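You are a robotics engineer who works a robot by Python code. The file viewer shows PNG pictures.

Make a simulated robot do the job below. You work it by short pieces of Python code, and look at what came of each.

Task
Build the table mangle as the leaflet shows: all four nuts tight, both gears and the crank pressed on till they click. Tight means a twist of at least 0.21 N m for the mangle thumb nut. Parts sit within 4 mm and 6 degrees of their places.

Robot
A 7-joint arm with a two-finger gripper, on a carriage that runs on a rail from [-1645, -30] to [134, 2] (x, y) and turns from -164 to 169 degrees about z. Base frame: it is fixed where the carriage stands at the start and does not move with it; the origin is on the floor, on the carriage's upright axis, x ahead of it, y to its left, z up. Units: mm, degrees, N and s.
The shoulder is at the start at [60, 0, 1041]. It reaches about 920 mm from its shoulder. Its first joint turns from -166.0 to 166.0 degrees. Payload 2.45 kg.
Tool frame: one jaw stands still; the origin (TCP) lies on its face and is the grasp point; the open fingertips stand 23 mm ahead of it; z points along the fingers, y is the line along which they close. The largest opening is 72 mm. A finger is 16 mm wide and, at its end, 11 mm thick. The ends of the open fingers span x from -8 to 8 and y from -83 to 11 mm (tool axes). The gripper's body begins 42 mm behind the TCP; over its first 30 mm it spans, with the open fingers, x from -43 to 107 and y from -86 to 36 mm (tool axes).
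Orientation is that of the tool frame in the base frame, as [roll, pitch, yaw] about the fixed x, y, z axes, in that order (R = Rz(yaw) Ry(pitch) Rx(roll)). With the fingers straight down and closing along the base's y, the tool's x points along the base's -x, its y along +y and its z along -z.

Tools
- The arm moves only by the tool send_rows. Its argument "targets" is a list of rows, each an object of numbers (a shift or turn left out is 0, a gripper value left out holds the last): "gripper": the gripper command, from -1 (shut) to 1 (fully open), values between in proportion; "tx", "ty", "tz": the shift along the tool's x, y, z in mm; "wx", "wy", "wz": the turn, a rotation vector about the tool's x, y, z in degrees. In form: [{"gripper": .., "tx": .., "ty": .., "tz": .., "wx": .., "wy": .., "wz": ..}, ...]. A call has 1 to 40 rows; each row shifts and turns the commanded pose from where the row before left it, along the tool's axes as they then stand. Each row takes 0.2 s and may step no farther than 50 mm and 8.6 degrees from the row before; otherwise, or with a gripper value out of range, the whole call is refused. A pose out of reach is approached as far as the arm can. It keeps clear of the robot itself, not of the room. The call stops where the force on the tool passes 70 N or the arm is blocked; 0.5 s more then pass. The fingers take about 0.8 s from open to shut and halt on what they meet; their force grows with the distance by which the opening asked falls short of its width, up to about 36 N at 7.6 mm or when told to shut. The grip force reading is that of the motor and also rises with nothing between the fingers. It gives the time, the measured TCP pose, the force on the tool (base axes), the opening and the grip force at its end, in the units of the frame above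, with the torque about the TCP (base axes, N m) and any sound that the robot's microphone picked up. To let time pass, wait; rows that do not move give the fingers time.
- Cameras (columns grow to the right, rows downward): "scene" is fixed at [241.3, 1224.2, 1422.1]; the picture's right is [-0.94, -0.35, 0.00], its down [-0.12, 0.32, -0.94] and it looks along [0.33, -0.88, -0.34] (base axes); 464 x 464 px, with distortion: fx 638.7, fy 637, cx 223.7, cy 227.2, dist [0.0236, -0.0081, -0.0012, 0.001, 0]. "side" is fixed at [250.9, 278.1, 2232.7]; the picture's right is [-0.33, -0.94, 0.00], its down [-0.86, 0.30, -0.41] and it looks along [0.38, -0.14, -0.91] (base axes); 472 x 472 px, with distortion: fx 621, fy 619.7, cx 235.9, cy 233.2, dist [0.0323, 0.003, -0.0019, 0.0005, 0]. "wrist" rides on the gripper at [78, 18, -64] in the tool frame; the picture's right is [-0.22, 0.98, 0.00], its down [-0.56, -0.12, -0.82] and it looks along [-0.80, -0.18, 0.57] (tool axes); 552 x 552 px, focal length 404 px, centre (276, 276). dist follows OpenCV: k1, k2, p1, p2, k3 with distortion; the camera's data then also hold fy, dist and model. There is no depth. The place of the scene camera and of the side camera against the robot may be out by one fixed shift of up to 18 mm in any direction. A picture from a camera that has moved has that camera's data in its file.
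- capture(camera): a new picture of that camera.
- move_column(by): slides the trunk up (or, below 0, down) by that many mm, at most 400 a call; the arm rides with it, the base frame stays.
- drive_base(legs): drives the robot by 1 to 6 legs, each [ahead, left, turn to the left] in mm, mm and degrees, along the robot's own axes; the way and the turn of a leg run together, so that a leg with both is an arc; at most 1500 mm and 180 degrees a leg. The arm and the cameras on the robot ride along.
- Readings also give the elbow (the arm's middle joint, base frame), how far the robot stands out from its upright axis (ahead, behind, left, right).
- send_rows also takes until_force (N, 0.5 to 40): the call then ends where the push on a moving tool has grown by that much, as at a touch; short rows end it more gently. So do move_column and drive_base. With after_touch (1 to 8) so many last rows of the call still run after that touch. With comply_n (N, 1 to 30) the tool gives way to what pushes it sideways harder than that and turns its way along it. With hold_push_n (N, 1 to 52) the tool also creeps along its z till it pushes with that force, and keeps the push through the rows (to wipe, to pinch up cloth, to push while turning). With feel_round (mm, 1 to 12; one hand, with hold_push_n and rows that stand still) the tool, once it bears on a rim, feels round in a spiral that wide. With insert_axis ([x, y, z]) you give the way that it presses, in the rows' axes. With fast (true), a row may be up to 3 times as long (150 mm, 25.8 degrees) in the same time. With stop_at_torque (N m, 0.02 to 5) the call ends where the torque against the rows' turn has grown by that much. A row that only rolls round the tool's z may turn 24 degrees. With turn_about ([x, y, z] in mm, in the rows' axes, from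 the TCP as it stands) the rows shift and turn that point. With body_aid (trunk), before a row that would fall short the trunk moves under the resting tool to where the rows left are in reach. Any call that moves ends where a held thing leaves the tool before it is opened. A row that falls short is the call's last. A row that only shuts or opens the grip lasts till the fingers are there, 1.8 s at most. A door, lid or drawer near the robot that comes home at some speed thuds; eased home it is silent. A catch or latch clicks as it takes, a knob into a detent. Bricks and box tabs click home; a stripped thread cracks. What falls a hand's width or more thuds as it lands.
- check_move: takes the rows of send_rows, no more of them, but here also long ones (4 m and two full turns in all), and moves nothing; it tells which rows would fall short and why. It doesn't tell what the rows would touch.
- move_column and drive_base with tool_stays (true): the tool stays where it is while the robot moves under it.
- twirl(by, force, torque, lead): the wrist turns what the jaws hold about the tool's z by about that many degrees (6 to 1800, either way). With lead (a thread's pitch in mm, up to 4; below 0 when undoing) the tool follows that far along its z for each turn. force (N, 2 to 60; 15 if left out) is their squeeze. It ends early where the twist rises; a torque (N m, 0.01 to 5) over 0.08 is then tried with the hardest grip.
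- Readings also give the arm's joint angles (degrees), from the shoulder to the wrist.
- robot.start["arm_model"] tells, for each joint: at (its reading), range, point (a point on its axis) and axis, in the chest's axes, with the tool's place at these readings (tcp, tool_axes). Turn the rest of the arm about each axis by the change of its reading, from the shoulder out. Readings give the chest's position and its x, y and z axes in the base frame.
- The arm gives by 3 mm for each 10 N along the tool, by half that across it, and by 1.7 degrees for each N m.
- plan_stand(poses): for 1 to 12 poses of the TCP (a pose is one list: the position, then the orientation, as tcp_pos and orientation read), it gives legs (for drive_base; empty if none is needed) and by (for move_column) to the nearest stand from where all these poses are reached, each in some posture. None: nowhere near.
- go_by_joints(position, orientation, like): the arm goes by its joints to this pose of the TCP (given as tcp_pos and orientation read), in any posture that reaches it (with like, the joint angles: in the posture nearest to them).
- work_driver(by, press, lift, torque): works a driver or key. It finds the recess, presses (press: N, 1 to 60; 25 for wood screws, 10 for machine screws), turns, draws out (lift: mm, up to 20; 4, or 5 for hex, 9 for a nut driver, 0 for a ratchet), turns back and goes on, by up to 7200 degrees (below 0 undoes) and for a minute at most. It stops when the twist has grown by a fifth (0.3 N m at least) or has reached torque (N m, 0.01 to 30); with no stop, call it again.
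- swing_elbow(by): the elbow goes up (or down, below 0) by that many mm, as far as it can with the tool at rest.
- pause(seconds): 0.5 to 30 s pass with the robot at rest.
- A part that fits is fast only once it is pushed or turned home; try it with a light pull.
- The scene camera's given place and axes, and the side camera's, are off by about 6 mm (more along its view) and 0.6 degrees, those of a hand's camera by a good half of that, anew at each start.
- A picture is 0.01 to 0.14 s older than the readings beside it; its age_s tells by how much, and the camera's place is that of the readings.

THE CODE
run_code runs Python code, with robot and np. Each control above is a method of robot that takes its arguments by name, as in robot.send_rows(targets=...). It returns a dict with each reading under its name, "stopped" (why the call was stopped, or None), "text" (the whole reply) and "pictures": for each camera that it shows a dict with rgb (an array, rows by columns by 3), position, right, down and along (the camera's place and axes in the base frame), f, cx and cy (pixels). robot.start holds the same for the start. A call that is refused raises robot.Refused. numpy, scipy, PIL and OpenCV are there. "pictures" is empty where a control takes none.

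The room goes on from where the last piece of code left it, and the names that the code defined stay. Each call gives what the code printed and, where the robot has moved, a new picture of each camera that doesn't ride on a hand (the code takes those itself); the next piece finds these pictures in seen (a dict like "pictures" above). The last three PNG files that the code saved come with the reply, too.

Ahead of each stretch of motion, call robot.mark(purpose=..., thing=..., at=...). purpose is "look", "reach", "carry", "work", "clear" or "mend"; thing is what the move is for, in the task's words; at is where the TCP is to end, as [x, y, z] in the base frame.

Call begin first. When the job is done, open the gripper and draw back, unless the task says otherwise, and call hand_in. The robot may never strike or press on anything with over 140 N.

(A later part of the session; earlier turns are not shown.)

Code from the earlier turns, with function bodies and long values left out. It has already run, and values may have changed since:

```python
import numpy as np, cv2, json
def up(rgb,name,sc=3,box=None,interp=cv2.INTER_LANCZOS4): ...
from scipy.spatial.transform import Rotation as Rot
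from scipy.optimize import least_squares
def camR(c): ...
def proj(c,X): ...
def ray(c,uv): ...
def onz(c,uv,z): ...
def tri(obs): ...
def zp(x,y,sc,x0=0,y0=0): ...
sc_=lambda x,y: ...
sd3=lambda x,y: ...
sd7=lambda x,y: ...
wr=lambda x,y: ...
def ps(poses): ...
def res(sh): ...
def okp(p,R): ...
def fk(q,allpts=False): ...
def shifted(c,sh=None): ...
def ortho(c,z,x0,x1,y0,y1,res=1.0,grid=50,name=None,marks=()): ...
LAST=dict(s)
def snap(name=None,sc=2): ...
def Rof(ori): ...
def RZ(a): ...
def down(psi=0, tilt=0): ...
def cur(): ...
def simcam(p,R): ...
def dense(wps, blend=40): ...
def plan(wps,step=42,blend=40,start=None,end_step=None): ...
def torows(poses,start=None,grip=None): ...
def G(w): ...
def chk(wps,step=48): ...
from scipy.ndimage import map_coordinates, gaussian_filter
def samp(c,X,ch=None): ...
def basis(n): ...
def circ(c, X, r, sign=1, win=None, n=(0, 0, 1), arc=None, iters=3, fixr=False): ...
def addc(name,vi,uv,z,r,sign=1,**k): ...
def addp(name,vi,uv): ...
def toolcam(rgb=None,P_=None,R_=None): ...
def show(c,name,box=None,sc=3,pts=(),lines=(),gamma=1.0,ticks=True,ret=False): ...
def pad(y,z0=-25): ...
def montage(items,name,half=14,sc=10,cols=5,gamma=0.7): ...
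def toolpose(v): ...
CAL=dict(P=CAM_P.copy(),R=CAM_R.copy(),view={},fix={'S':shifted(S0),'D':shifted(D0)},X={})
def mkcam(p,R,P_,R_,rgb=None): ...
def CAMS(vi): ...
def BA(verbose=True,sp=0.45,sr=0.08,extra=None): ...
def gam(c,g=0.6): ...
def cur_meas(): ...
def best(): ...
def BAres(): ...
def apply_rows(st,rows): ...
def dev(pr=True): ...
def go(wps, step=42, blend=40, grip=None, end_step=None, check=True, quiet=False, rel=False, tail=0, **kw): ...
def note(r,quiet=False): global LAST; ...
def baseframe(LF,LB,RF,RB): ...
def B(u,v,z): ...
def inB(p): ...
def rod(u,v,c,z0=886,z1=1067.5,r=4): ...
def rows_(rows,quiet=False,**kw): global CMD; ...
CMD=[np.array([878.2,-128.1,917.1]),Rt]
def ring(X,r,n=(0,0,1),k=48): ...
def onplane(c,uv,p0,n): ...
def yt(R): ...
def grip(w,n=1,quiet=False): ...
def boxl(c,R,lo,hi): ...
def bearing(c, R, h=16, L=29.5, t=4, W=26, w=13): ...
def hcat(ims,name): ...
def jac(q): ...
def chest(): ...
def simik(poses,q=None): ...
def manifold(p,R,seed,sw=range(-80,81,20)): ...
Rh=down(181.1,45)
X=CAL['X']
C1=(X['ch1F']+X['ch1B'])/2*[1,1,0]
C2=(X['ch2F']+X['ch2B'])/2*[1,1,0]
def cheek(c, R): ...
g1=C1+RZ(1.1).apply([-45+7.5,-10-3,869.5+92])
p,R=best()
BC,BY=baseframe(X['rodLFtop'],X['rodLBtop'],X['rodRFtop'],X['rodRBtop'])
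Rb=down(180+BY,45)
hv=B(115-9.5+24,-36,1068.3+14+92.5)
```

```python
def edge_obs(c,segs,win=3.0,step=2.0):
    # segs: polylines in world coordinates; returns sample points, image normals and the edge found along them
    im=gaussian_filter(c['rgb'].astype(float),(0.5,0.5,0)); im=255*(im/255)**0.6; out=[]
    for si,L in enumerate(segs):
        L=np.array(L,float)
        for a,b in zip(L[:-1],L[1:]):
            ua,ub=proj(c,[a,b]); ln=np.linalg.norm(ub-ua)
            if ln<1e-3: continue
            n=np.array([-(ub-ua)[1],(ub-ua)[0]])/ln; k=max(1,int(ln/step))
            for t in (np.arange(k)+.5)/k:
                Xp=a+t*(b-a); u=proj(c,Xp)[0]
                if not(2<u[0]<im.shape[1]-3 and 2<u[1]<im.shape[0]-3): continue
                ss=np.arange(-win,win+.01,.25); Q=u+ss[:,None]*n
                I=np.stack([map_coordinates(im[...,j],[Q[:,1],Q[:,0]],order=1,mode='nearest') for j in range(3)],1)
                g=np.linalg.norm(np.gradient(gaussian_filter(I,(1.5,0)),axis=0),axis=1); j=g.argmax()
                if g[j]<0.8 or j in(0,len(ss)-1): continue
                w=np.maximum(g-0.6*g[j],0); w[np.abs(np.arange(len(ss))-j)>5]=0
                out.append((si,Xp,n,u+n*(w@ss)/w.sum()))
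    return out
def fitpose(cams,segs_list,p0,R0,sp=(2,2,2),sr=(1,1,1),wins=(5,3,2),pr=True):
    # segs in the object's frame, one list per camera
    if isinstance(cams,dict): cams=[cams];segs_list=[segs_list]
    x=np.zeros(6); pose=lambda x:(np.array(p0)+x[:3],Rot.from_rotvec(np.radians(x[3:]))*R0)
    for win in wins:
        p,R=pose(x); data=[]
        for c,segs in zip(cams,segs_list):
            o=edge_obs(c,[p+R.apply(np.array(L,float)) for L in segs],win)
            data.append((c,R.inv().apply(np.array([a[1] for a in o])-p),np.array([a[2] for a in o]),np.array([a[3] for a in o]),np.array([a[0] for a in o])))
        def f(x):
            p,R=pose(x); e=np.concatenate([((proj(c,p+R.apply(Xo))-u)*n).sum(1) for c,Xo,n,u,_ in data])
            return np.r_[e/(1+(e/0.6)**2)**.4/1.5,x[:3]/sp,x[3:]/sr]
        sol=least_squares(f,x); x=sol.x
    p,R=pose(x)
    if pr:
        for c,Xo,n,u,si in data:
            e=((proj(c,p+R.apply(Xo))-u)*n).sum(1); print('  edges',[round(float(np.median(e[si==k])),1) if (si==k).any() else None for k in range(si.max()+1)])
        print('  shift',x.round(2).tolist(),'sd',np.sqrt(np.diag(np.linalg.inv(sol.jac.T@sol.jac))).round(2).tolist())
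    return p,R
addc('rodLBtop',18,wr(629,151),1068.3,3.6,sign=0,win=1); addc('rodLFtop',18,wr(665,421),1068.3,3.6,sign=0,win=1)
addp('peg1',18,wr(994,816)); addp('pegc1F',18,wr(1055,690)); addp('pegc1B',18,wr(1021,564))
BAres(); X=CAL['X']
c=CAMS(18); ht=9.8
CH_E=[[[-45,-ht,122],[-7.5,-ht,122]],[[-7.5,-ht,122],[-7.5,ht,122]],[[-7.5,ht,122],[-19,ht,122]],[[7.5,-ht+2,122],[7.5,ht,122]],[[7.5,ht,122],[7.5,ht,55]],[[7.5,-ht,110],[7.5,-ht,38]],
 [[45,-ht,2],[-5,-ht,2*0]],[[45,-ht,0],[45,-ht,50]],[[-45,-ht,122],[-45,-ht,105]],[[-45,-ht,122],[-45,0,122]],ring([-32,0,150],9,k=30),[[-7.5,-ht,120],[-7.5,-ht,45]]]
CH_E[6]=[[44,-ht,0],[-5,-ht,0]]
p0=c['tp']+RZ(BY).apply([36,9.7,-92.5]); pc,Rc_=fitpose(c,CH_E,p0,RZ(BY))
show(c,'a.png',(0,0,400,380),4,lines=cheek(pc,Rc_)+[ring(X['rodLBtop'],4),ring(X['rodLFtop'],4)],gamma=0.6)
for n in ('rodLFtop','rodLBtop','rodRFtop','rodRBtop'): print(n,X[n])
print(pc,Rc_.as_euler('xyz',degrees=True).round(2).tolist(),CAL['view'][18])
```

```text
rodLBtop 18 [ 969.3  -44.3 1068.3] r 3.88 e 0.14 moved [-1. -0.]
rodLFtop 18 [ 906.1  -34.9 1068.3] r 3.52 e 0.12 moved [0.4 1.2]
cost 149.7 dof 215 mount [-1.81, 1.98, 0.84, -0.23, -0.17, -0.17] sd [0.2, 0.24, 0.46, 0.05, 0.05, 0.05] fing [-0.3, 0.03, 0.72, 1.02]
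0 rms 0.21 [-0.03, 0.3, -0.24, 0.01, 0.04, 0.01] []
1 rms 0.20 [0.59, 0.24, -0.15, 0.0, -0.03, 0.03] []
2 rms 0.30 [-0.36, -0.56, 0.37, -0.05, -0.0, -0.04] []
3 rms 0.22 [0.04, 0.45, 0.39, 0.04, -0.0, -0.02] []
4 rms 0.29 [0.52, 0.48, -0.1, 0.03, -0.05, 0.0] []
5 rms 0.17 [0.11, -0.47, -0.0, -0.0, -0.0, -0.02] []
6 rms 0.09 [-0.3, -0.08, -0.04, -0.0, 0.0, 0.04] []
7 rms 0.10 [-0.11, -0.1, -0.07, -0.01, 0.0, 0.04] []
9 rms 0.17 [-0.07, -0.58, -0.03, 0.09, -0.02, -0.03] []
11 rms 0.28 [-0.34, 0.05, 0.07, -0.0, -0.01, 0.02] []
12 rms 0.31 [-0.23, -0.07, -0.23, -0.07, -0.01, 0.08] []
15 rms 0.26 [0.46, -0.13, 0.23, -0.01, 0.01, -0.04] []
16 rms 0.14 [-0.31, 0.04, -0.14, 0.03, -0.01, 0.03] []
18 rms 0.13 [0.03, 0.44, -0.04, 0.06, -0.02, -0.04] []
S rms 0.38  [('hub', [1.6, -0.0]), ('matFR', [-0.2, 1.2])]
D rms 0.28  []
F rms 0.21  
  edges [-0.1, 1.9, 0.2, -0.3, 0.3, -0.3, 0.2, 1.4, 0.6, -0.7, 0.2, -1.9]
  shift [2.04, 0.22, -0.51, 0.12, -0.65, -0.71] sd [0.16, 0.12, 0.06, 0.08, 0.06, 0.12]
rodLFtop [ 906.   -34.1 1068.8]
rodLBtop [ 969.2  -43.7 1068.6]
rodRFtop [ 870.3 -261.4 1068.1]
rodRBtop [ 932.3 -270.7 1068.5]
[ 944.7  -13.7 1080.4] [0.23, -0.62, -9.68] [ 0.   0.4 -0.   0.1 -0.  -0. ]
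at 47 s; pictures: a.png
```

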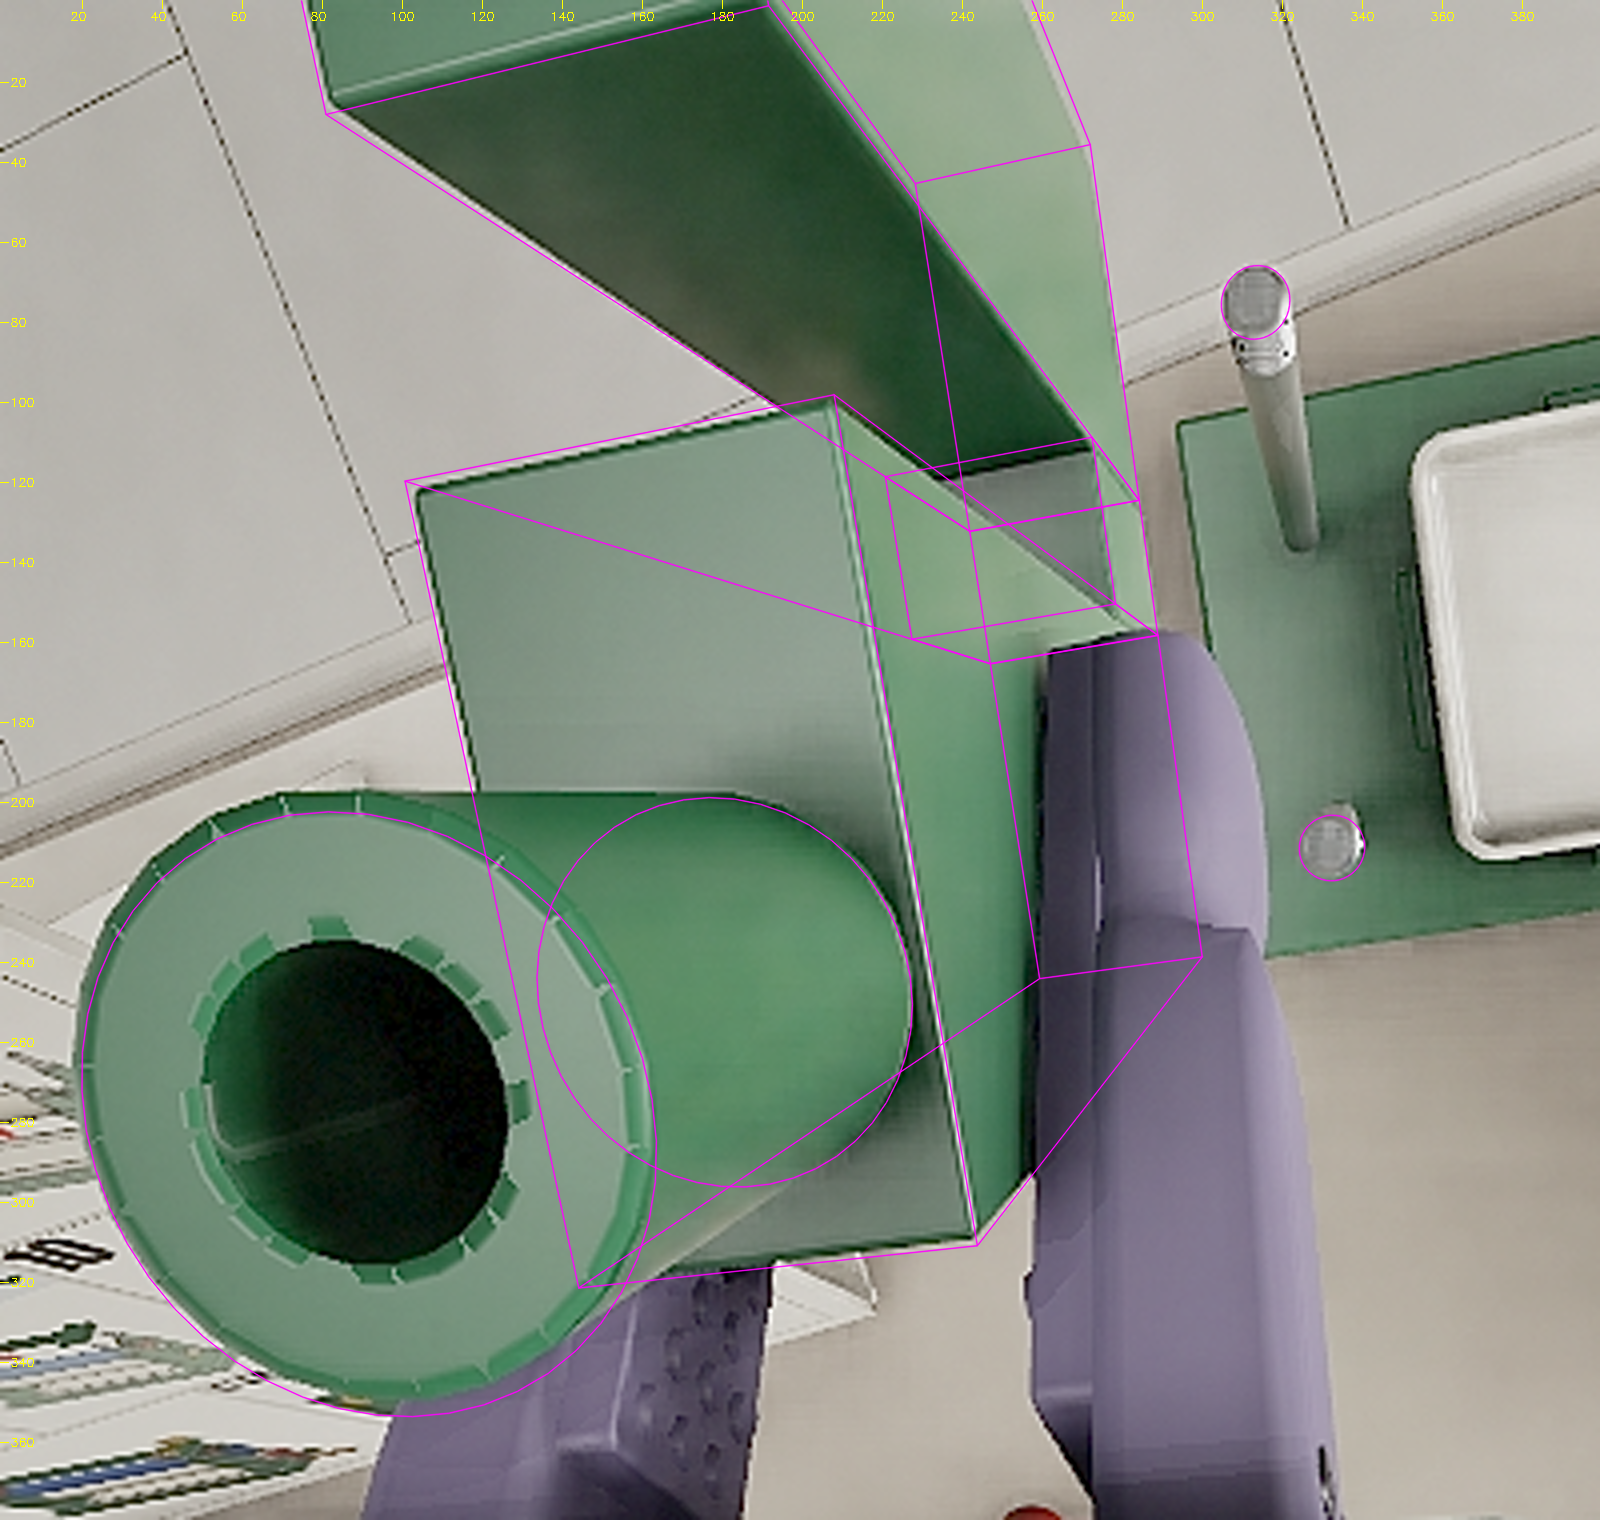

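```python
CH_E=[[[-45,-ht,122],[-7.5,-ht,122]],[[-7,-ht,122],[-7,ht,122]],[[-7.5,ht,122],[-19,ht,122]],[[7.2,-ht+2,122],[7.2,ht,122]],[[7.2,ht,122],[7.2,ht,55]],[[7.2,-ht,110],[7.2,-ht,38]],
 [[44,-ht,0],[-5,-ht,0]],[[45,-ht,0],[45,-ht,50]],[[-45,-ht,122],[-45,-ht,105]],[[-45,-ht,122],[-45,0,122]],ring([-32,0,149.5],9,k=30),[[-7.0,-ht,120],[-7.0,-ht,45]],[[7.2,-ht,35],[7.2,2,35]]]
C1=(X['ch1F']+X['ch1B'])/2*[1,1,0]; print(C1,X['ch1F'],X['ch1B'],X['ch2F'],X['ch2B'])
pT,RT=C1+[0,0,869.3],RZ(1.05)
p16,R16=fitpose(CAMS(16),CH_E,pT,RT)
c=CAMS(17); p17,R17=fitpose(c,CH_E,p16+[0,-1,0],R16)
c=CAMS(18); p18,R18=fitpose(c,CH_E,pc,Rc_)
# bias in the object's frame
bR=R16.inv()*RT; bp=R16.inv().apply(pT-p16)
def unbias(p,R): return p+R.apply(bp),R*bR
for vi,(p,R) in ((17,(p17,R17)),(18,(p18,R18))):
    p,R=unbias(p,R); c=CAMS(vi)
    print(vi,p,R.as_euler('xyz',degrees=True).round(2).tolist(),'in tool',c['tR'].inv().apply(p-c['tp']).round(2).tolist(),(c['tR'].inv()*R).as_euler('xyz',degrees=True).round(2).tolist())
pc,Rc_=unbias(p18,R18)
S=dict(CAMS('S'),rgb=seen['scene']['rgb'])
BC,BY=baseframe(X['rodLFtop'],X['rodLBtop'],X['rodRFtop'],X['rodRBtop']); print(BC,BY,[inB(X[n]) for n in ('rodLFtop','rodLBtop','rodRFtop','rodRBtop')])
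show(S,'a.png',(90,80,170,250),8,lines=cheek(pc,Rc_)+rod(115,32,S)+rod(115,-32,S),gamma=0.6)
```

```text
[ 757.5 -166.4    0. ] [ 725.3 -167.  1019.4] [ 789.8 -165.9 1019.1] [ 726.9 -242.1 1019.1] [ 791.8 -240.9 1018.6]
  edges [-0.1, 0.0, 0.8, -0.1, 0.1, -0.1, -0.3, 1.6, 0.1, -0.8, 0.2, -0.1, 1.2]
  shift [1.03, 0.23, 0.6, 0.22, -0.39, -0.56] sd [0.13, 0.1, 0.06, 0.06, 0.05, 0.1]
  edges [-0.2, -0.6, 0.8, 0.1, 0.1, -0.2, -0.4, 1.6, 0.1, -0.9, 0.1, 0.6, 1.4]
  shift [0.37, 0.78, 0.07, 0.13, 0.0, 0.11] sd [0.14, 0.11, 0.05, 0.06, 0.06, 0.1]
  edges [-0.2, 2.4, 1.0, -0.0, 0.1, -0.2, 0.0, 1.4, 0.1, -0.9, 0.1, -1.3, 1.3]
  shift [-0.69, 0.06, 0.63, 0.2, 0.46, -0.11] sd [0.13, 0.1, 0.05, 0.06, 0.05, 0.11]
17 [ 757.9 -166.7  869.4] [0.13, 0.0, 1.16] in tool [-39.77, -10.06, 91.4] [-179.97, -45.07, 0.18]
18 [ 943.   -13.7 1080.4] [0.13, 0.25, -9.24] in tool [-39.73, -10.04, 91.54] [179.95, -45.01, 0.26]
[ 919.4 -152.5    0. ] -9.035254618345474 [array([ 114.8,  -31.9, 1068.8]), array([ 115.2,   32. , 1068.6]), array([-115.3,  -31.4, 1068.1]), array([-114.7,   31.3, 1068.5])]
at 47 s; pictures: a.png
```

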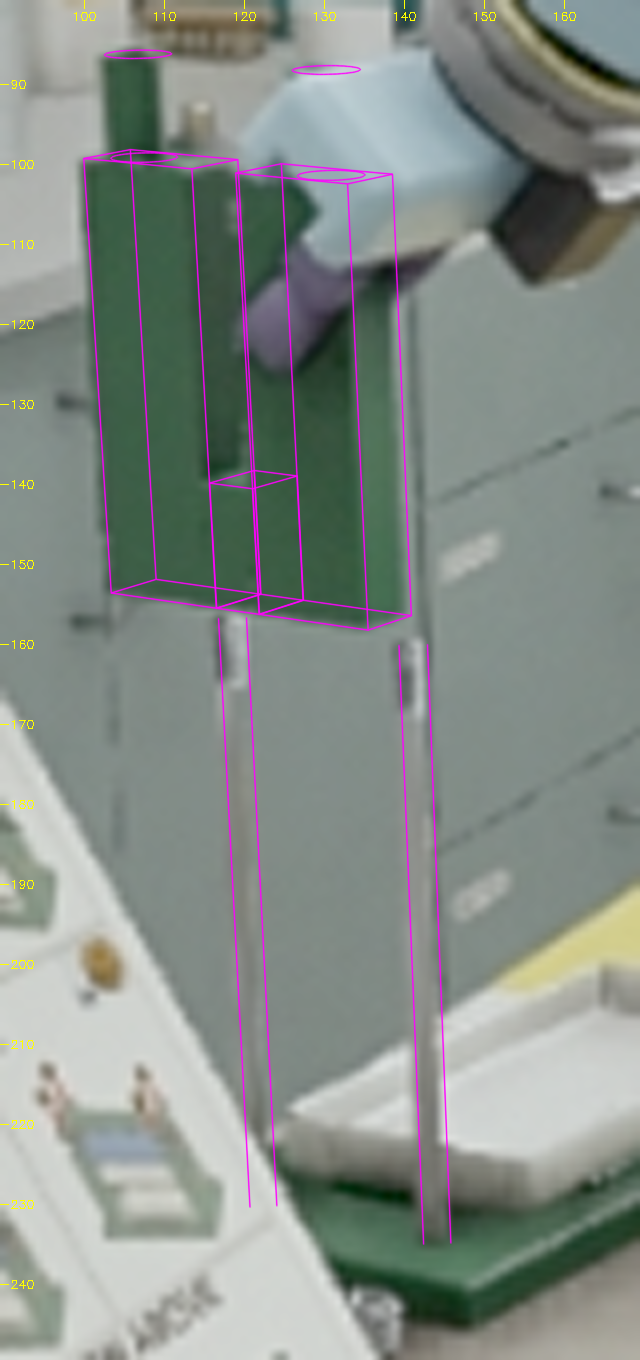

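```python
HELD=(np.array([-39.75,-10.05,91.5]),Rot.from_euler('xyz',[180,-45.03,0.22],degrees=True))
def tcp_for(p,R,held=None):
    hp,hR=held or HELD; Rt=R*hR.inv(); return np.array(p)-Rt.apply(hp),Rt
def held_now(pose=None,held=None):
    hp,hR=held or HELD; p,R=pose or best(); return p+R.apply(hp),R*hR
BASE_E=[[[-61,-20,887],[-61,95,887]],[[61,-20,887],[61,95,887]],[[-35,90,906],[35,90,906]],[[-45,-20,906],[-45,78,906]],[[45,-20,906],[45,78,906]]]
pb18,Rb18=fitpose(CAMS(18),BASE_E,BC,RZ(BY),sp=(1,1,.3),sr=(.05,.05,.3))
tgt=B(115,0,1074.5)
go([tcp_for(tgt+RZ(BY).apply([0,0,7]),RZ(BY)),tcp_for(tgt,RZ(BY))],step=10,blend=4,rel=True,end_step=2)
snap('a.png'); c=CAMS(-1)
pb,Rb_=fitpose(c,BASE_E,pb18,Rb18,sp=(1,1,.3),sr=(.05,.05,.3))
p,R=held_now((c['tp'],c['tR'])); print('cheek in base',inB(p),(RZ(BY).inv()*R).as_euler('xyz',degrees=True).round(2).tolist())
d=(pb+Rb_.apply([0,90,900]))-(pb18+Rb18.apply([0,90,900])); print('base seems shifted by (v,u,z)',RZ(BY).inv().apply(d).round(2).tolist())
```

```text
edges [0.1, -1.2, 0.0, 0.1, -0.0]
  shift [0.3, 0.64, 0.13, -0.02, 0.01, 0.18] sd [0.62, 0.63, 0.28, 0.04, 0.04, 0.16]
t 47.8 F [0.0, 0.2, -6.5] T [0.0, 0.28, 0.0] w 19.3 gf 35.9 q [24.5, 42.5, 39.6, 78.4, -73.7, 37.5, -138.5] stop None
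   at [ 901.   -41.8 1167.7] cmd [ 898.2  -43.1 1168.6] dev [ 2.8  1.3 -0.9] [-0.27, 0.44, -0.05]
   to aim [1.2 1.1 0.4] [-0.24, 0.18, -0.01] rows 4
view 19
  edges [0.3, -1.3, 0.0, 0.2, -0.2]
  shift [0.58, -0.32, 0.24, 0.02, 0.02, 0.13] sd [0.62, 0.63, 0.28, 0.04, 0.04, 0.16]
cheek in base [ 115.9    0.8 1074.8] [-0.27, 0.14, -0.01]
base seems shifted by (v,u,z) [0.76, -0.41, 0.26]
at 48 s; pictures: scene, side, a.png
```

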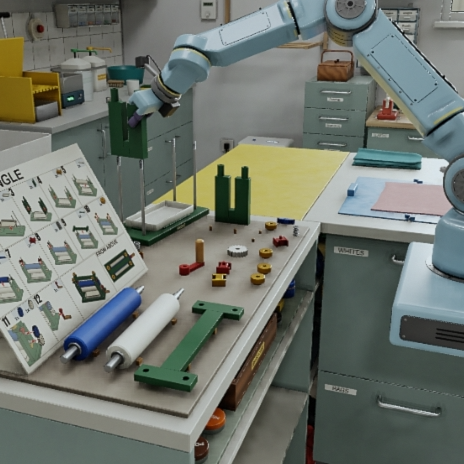

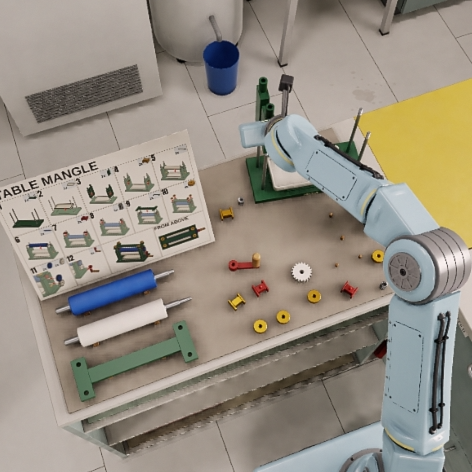

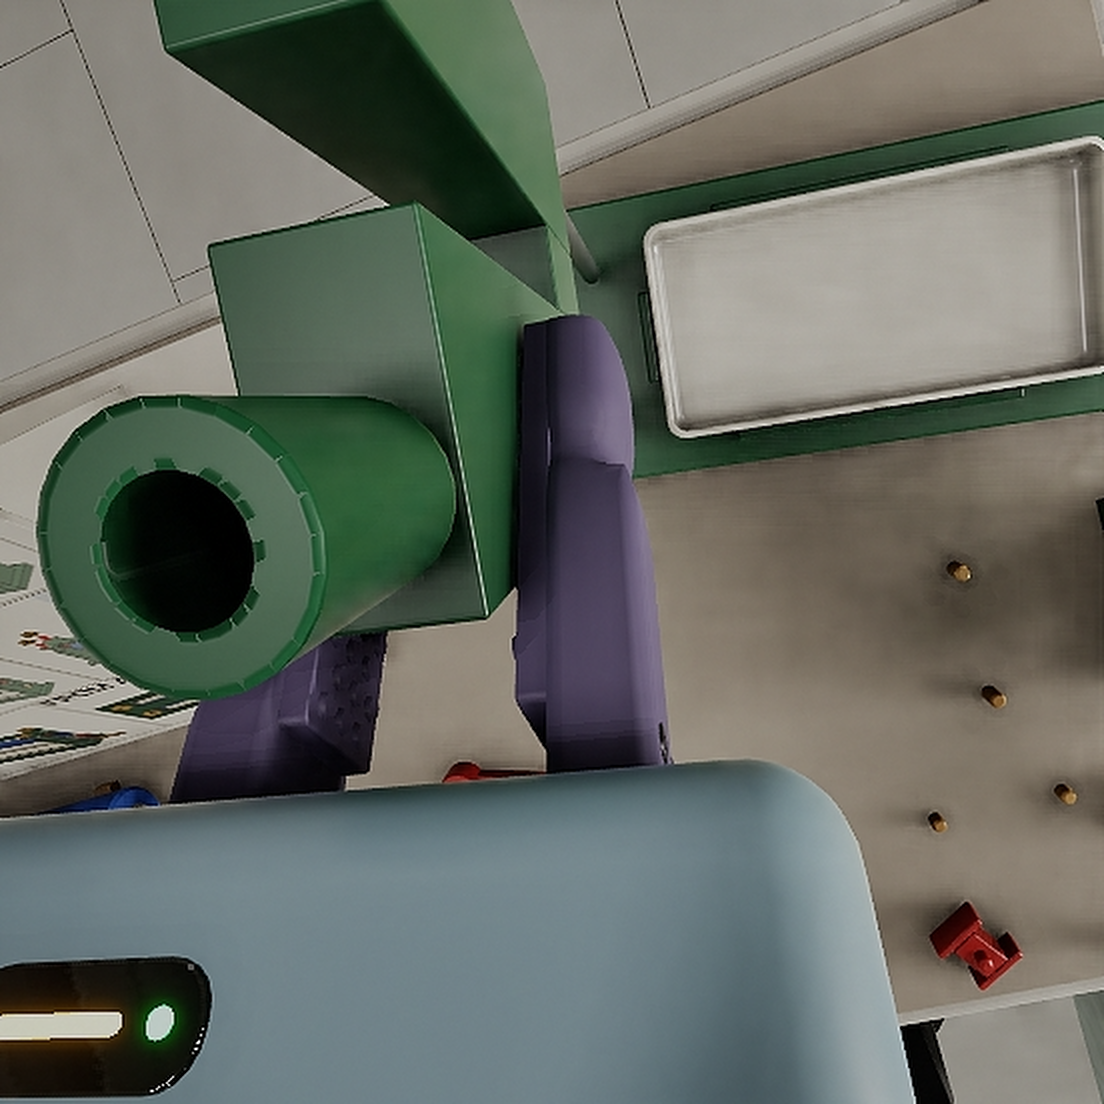

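```python
def move(d,step=10,end_step=None,R=None,**kw):
    return go([(CMD[0]+np.array(d,float),R or CMD[1])],step=step,end_step=end_step,**kw)
def Bd(u,v,z): return RZ(BY).apply([v,u,z])
go([(CMD[0]+Bd(-0.8,-0.3,-2.5),CMD[1]),(CMD[0]+Bd(-0.8,-0.3,-18),CMD[1])],step=3,end_step=3,blend=1,until_force=4)
p,R=held_now(); print('cheek in base',inB(p),(RZ(BY).inv()*R).as_euler('xyz',degrees=True).round(2).tolist())
```

```text
t 49.6 F [0.1, -0.1, -8.2] T [-0.01, 0.27, 0.0] w 19.3 gf 35.5 q [23.9, 43.0, 37.9, 80.0, -75.3, 35.2, -134.9] stop None
   at [ 899.7  -42.9 1150.4] cmd [ 897.8  -43.8 1150.6] dev [ 2.   0.9 -0.2] [-0.3, 0.48, -0.14]
   to aim [ 2.   0.9 -0.2] [-0.3, 0.48, -0.14] rows 7
cheek in base [ 114.4   -0.3 1057.5] [-0.3, 0.17, -0.11]
at 50 s; pictures: scene, side
```

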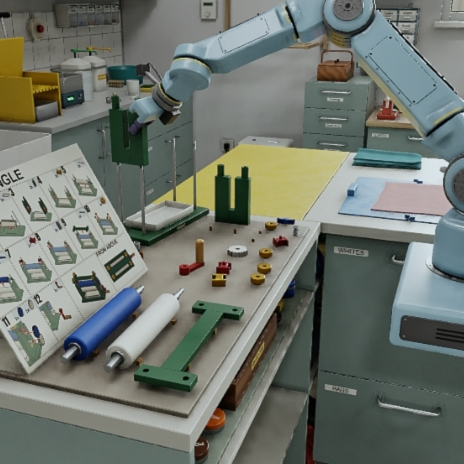

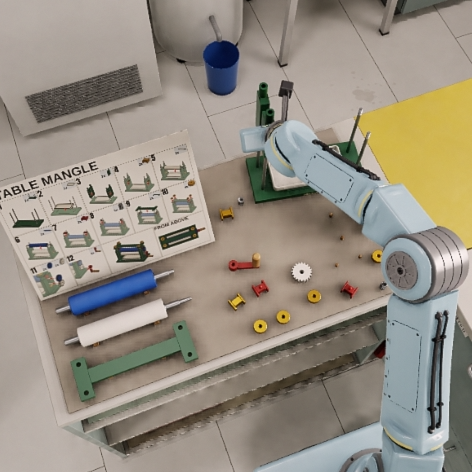

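```python
go([tcp_for(B(114.8,-0.1,1020),RZ(BY)),tcp_for(B(114.9,0,882),RZ(BY))],step=20,end_step=4,rel=True,until_force=10)
p,R=held_now(); print('cheek in base',inB(p),(RZ(BY).inv()*R).as_euler('xyz',degrees=True).round(2).tolist())
snap('a.png')
```

```text
t 51.0 F [0.4, -0.9, -1.1] T [0.07, 0.19, 0.0] w 19.3 gf 36.2 q [23.7, 43.2, 36.8, 81.0, -76.2, 32.9, -132.2] stop stopped in row 2: the force on the tool changed by as much as was asked; the commanded pose now lies on the row's line, as far along as the tool got
   > stopped in row 2: the force on the tool changed by as much as was asked; the commanded pose now lies on the row's line, as far along as the tool got
   at [ 900.2  -44.2 1142.1] cmd [ 897.8  -43.8 1142.1] dev [ 2.4 -0.4  0. ] [0.21, -0.08, -0.06]
   to aim [  0.4  -1.2 167.3] [0.33, -0.42, 0.02] rows 10
cheek in base [ 114.4    1.2 1049.6] [0.39, -0.37, 0.01]
view 20
at 51 s; pictures: scene, side, a.png
```

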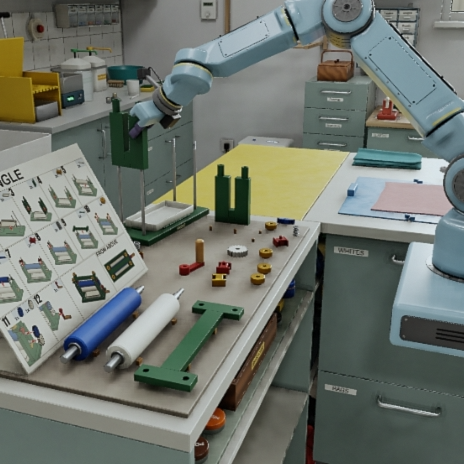

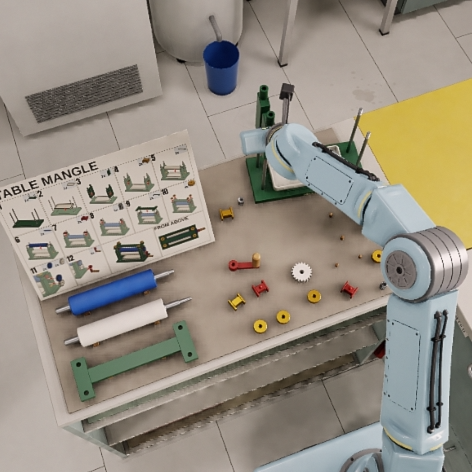

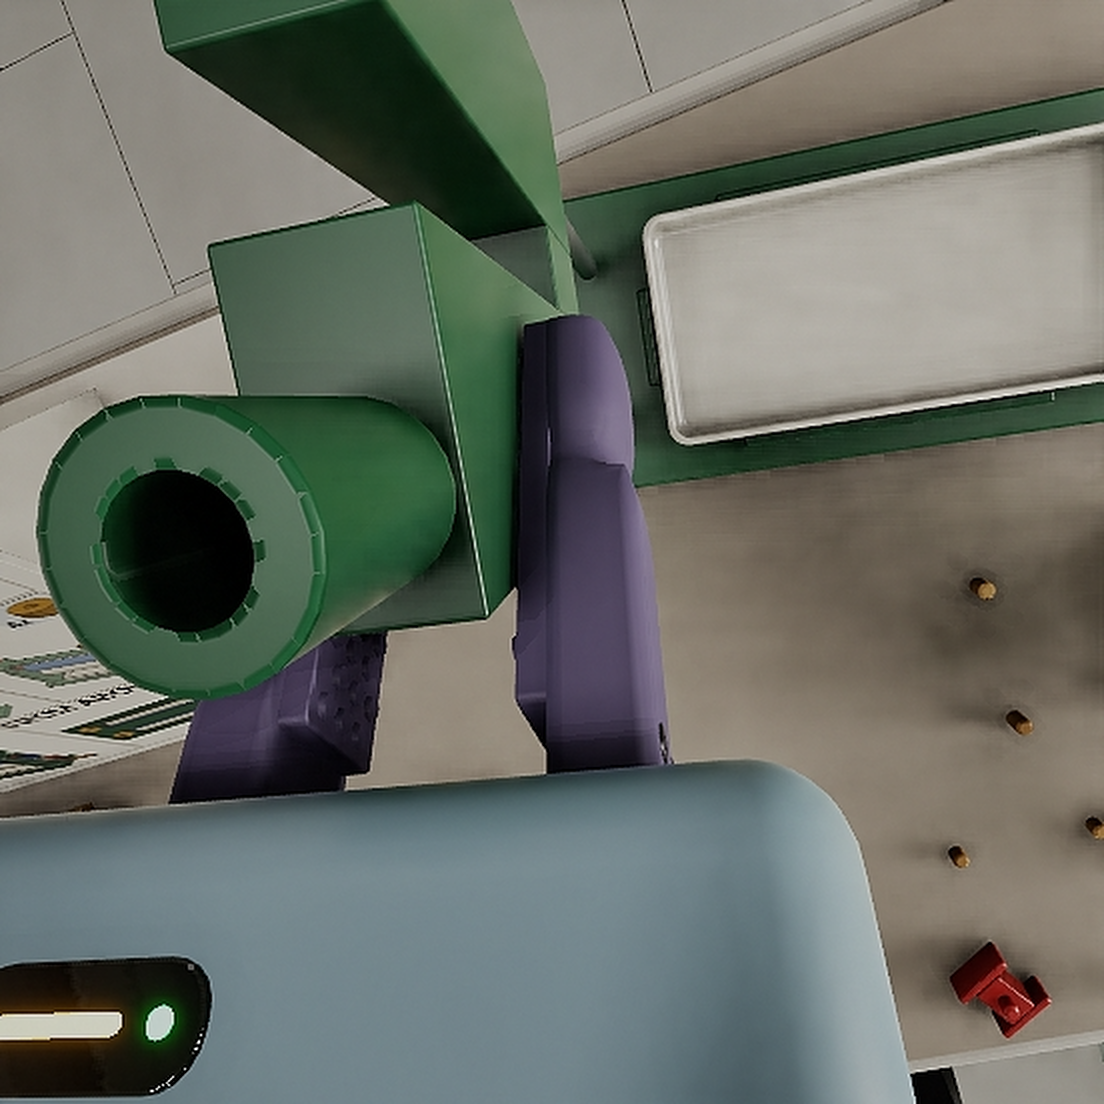

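```python
def rel_base(vi,E,pref,Rref,anchor,zrod=1050,sr=(.12,.12,.3)):
    c=CAMS(vi); pb,Rb_=fitpose(c,E,pref,Rref,sp=(2,2,.5),sr=sr,pr=False)
    # rigid change of the base as seen from this view
    dR=Rb_*Rref.inv(); T=lambda X_: pb+dR.apply(np.array(X_)-pref)
    p,R=held_now((c['tp'],c['tR'])); q=pref+dR.inv().apply(p-pb)
    return q,dR.inv()*R
pb18,Rb18=fitpose(CAMS(18),BASE_E,BC,RZ(BY),sp=(2,2,.5),sr=(.02,.02,.3),pr=False)
for vi in (18,19,20):
    for sr in ((.02,.02,.3),(.1,.1,.3)):
        q,R=rel_base(vi,BASE_E,pb18,Rb18,None,sr=sr); print(vi,inB(q).round(2).tolist(),(RZ(BY).inv()*R).as_euler('xyz',degrees=True).round(2).tolist())
c=CAMS(20); p20,R20=fitpose(c,CH_E,*held_now((c['tp'],c['tR']))); p,R=unbias(p20,R20)
print(c['tR'].inv().apply(p-c['tp']).round(2).tolist(),(c['tR'].inv()*R).as_euler('xyz',degrees=True).round(2).tolist())
r=note(robot.pause(seconds=0.5))
```

```text
18 [140.71, 1.53, 1080.24] [0.15, 0.28, -0.22]
18 [140.71, 1.55, 1080.23] [0.15, 0.28, -0.22]
19 [116.33, 0.14, 1074.24] [-0.27, 0.14, -0.15]
19 [116.38, 0.09, 1074.22] [-0.29, 0.12, -0.15]
20 [114.98, 0.58, 1049.17] [0.39, -0.37, -0.15]
20 [115.02, 0.55, 1049.14] [0.37, -0.38, -0.16]
  edges [-0.1, -0.4, 1.0, -0.9, 0.1, -0.2, 0.2, 1.4, 0.2, -0.8, 0.1, -0.3, 1.3]
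  shift [0.93, 0.03, 0.59, 0.13, -0.32, -0.51] sd [0.15, 0.11, 0.06, 0.06, 0.06, 0.1]
[-39.84, -10.02, 91.43] [-179.98, -45.12, 0.16]
t 51.5 F [1.2, -0.1, -4.0] T [0.02, 0.16, -0.01] w 19.3 gf 35.6 q [23.7, 43.2, 36.8, 81.0, -76.2, 32.9, -132.1] stop None
   > mean force: [0.65, 0.15, -2.04]
at 51 s; pictures: scene, side
```

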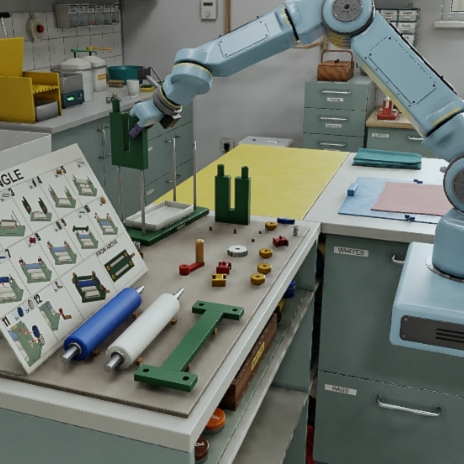

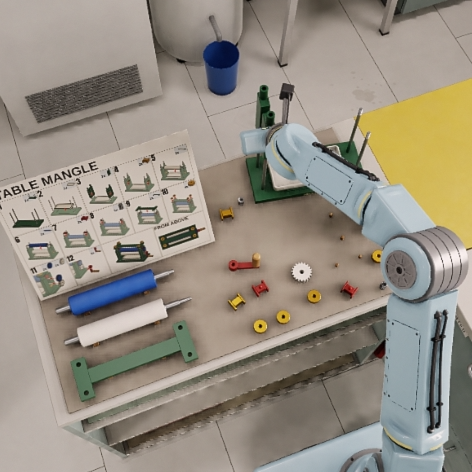

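```python
p,R=best()
a=tcp_for(B(114.4,0.1,1050.6),RZ(BY)); a=(a[0],Rot.from_rotvec(0.6*(a[1]*R.inv()).as_rotvec())*R)
a=tcp_for(B(114.4,0.1,1050.6),a[1]*HELD[1])
go([a,(a[0]+[0,0,-14],a[1])],step=3,end_step=3,blend=0.5,rel=True,until_force=8)
p,R=held_now(); print('cheek in base',inB(p),(RZ(BY).inv()*R).as_euler('xyz',degrees=True).round(2).tolist())
```

```text
t 52.8 F [1.1, -0.2, -8.8] T [-0.06, 0.22, -0.03] w 19.3 gf 35.9 q [23.4, 43.0, 36.3, 81.4, -76.6, 32.8, -131.7] stop stopped in row 4: the force on the tool changed by as much as was asked; the commanded pose now lies on the row's line, as far along as the tool got
   > stopped in row 4: the force on the tool changed by as much as was asked; the commanded pose now lies on the row's line, as far along as the tool got
   at [ 899.5  -43.2 1140.7] cmd [ 897.2  -43.4 1140.7] dev [ 2.3  0.1 -0. ] [-0.1, -0.27, 0.02]
   to aim [-0.1  0.5 11.4] [-0.3, -0.18, 0.08] rows 6
cheek in base [ 114.5    0.3 1048.1] [-0.12, -0.38, 0.09]
at 53 s; pictures: scene, side
```

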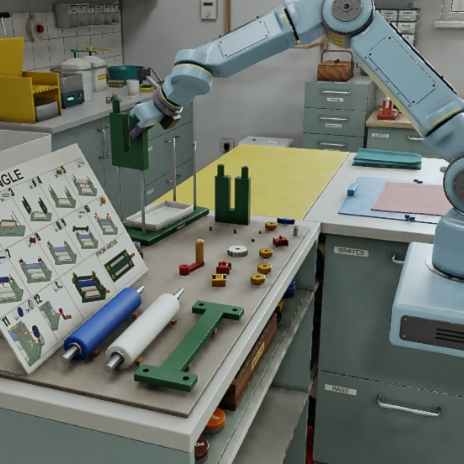

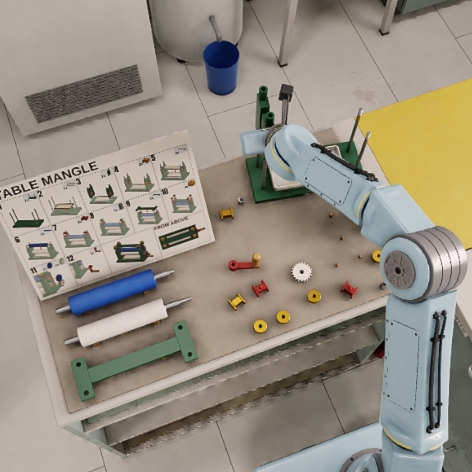

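```python
a=tcp_for(B(114.6,0,882),RZ(BY)); p,R=best()
go([(p+[0,0,-25],R),(a[0],Rot.from_rotvec(0.6*(a[1]*R.inv()).as_rotvec())*R)],step=12,end_step=4,rel=True,until_force=12)
p,R=held_now(); print('cheek in base',inB(p),(RZ(BY).inv()*R).as_euler('xyz',degrees=True).round(2).tolist())
snap('a.png')
```

```text
t 60.0 F [3.5, -1.0, -7.5] T [0.02, 0.5, -0.03] w 19.3 gf 36.0 q [15.5, 52.9, 21.8, 87.3, -112.9, 20.9, -84.8] stop stopped in row 15: the force on the tool changed by as much as was asked; the commanded pose now lies on the row's line, as far along as the tool got
   > stopped in row 15: the force on the tool changed by as much as was asked; the commanded pose now lies on the row's line, as far along as the tool got
   at [900.1 -43.1 984.4] cmd [896.7 -43.2 984.4] dev [ 3.4  0.  -0. ] [-0.29, -0.12, -0.16]
   to aim [0.4 0.2 9.6] [-0.19, 0.14, -0.18] rows 15
cheek in base [114.3   0.4 891.6] [-0.26, -0.05, -0.14]
view 21
at 60 s; pictures: scene, side, a.png
```

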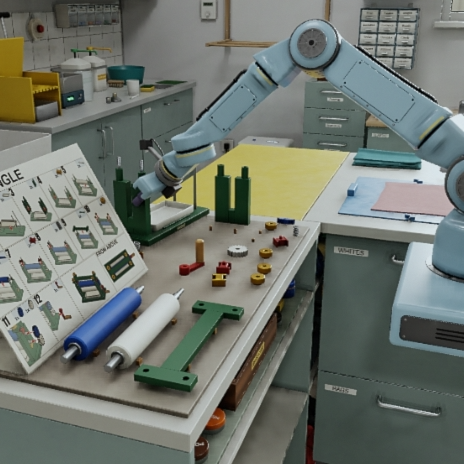

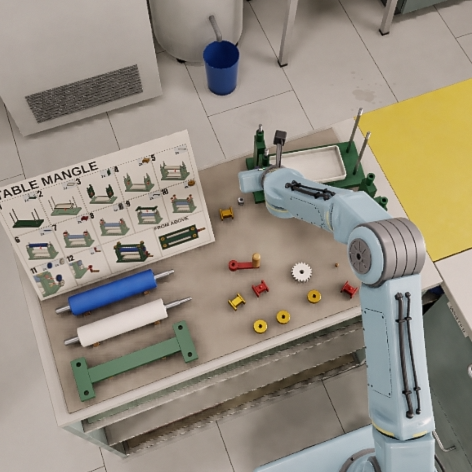

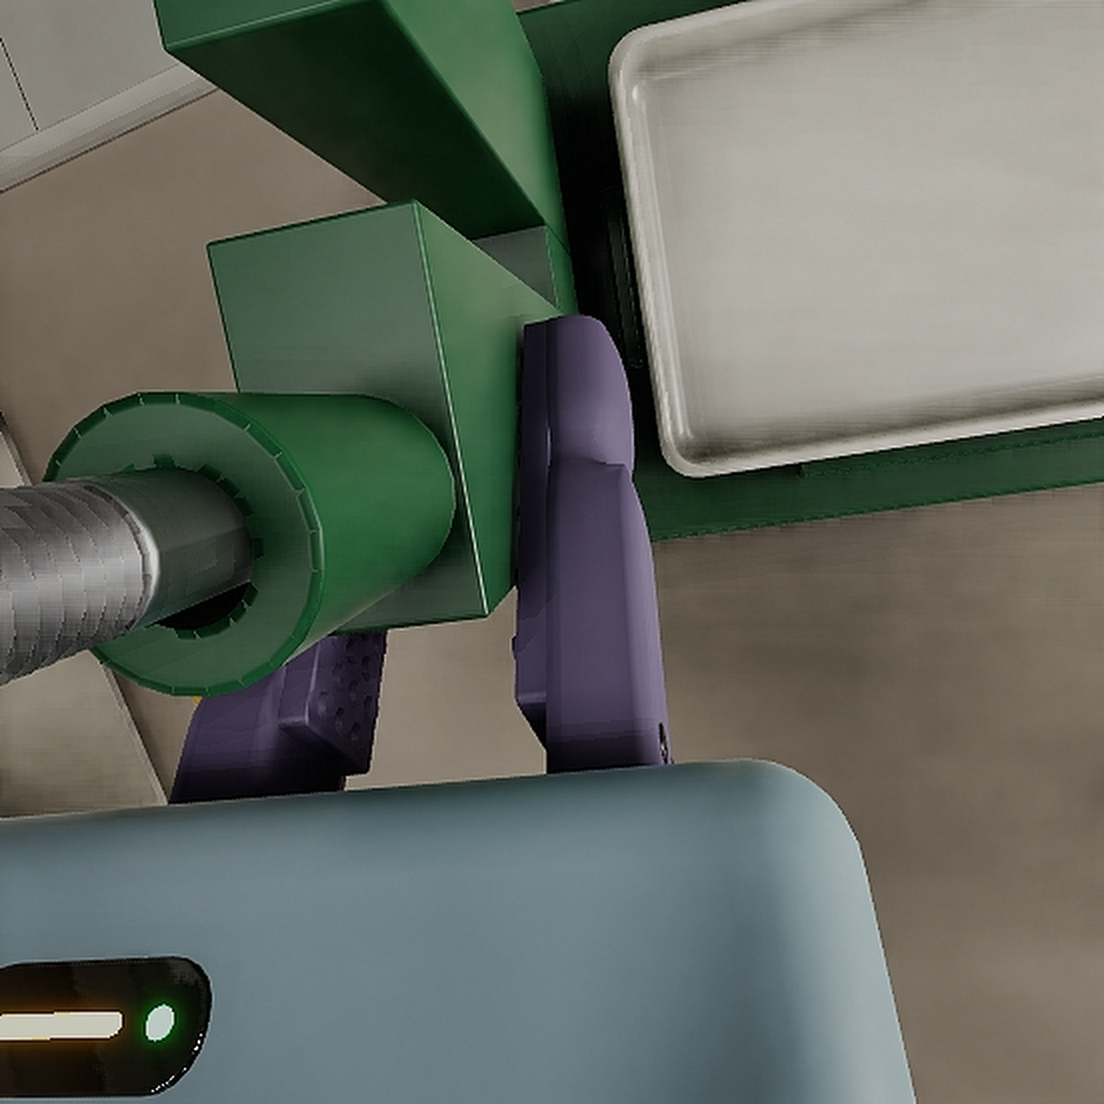

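```python
move(Bd(0,0.6,-8),step=2,end_step=2,until_force=6)
p,R=held_now(); print('cheek in base',inB(p),(RZ(BY).inv()*R).as_euler('xyz',degrees=True).round(2).tolist())
```

```text
t 61.0 F [5.1, 0.5, -7.6] T [0.0, -0.2, -0.01] w 19.3 gf 35.6 q [15.7, 53.1, 21.9, 87.4, -113.6, 20.7, -84.1] stop stopped in row 2: the force on the tool changed by as much as was asked; the commanded pose now lies on the row's line, as far along as the tool got
   > stopped in row 2: the force on the tool changed by as much as was asked; the commanded pose now lies on the row's line, as far along as the tool got
   at [900.  -43.6 982.5] cmd [896.8 -43.2 982.3] dev [ 3.1 -0.4  0.2] [-0.18, -0.16, -0.03]
   to aim [ 2.7 -0.3  6. ] [-0.18, -0.16, -0.03] rows 5
cheek in base [114.2   0.4 889.7] [-0.14, -0.07, -0.02]
at 61 s; pictures: scene, side
```

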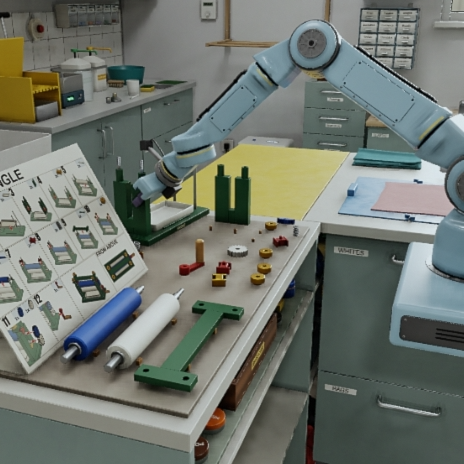

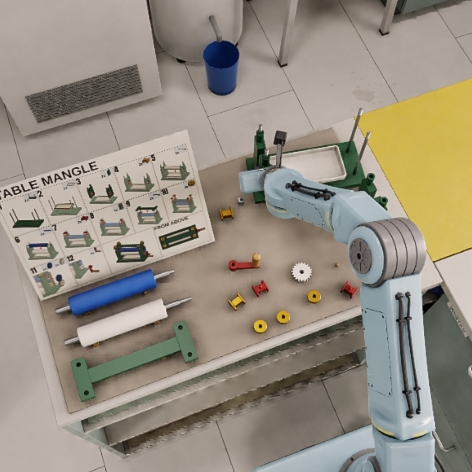

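```python
move(Bd(0,0.6,-4),step=2,end_step=2,tail=2)
p,R=held_now(); print('cheek in base',inB(p),(RZ(BY).inv()*R).as_euler('xyz',degrees=True).round(2).tolist())
```

```text
t 62.0 F [4.9, 0.8, -4.4] T [0.04, 0.22, -0.01] w 19.3 gf 36.3 q [15.7, 53.3, 21.9, 87.4, -114.1, 20.8, -83.7] stop None
   > mean force: [5.29, 0.31, -4.9]
   at [899.8 -43.  980.8] cmd [897.4 -43.3 978.3] dev [2.4 0.3 2.5] [-0.11, -0.19, 0.01]
   to aim [2.4 0.3 2.5] [-0.11, -0.19, 0.01] rows 5
cheek in base [114.8   0.2 888. ] [-0.07, -0.09, 0.03]
at 62 s; pictures: scene, side
```

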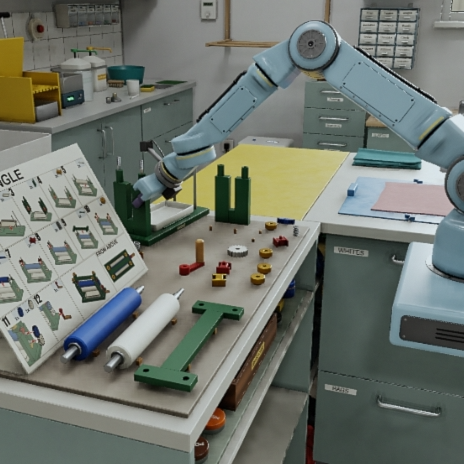

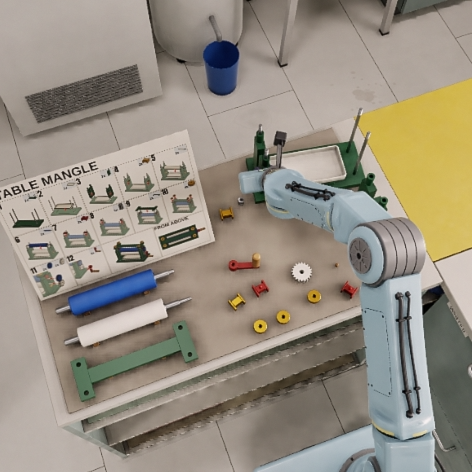

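```python
robot.mark(purpose='clear',thing='cheek',at=(CMD[0]+CMD[1].apply([0,0,-60])).tolist())
grip(38)
CMD[0]=CMD[0]+[1.2,0.4,0]
C2=(X['ch2F']+X['ch2B'])/2*[1,1,0]; g2=C2+RZ(1.1).apply([-45+7.5,-10-3,869.5+92])
robot.mark(purpose='reach',thing='cheek',at=g2.tolist())
Rn=CMD[1]
go([(CMD[0]+Rn.apply([0,1.5,-8]),Rn),(CMD[0]+Rn.apply([0,3,-70]),Rn),((672,-175,1020),Rh),(g2+Rh.apply([0,0,-60]),Rh)],blend=[3,25,40])
snap('a.png')
```

```text
t 64.0 F [0.1, 0.5, 0.1] T [0.0, 0.02, -0.03] w 37.5 gf 0.0 q [15.2, 53.3, 21.2, 87.0, -112.1, 20.3, -85.2] stop None
   > mean force: [0.4, 0.02, -0.65]
   at [899.1 -43.3 980.2] cmd [897.4 -43.3 978.3] dev [ 1.6 -0.1  2. ] [-0.27, 0.22, -0.07]
t 66.7 F [-1.3, -0.3, 0.3] T [-0.02, -0.02, 0.0] w 37.5 gf 0.0 q [74.2, 49.5, 54.0, 117.8, -143.6, 13.3, -91.1] stop None
   at [ 679.6 -258.5 1009.1] cmd [ 679.7 -256.1 1003.9] dev [-0.1 -2.4  5.2] [-0.09, 0.06, -0.11]
   to aim [-0.1 -2.4  5.2] [-0.09, 0.06, -0.1] rows 11
view 22
at 67 s; pictures: scene, side, a.png
```

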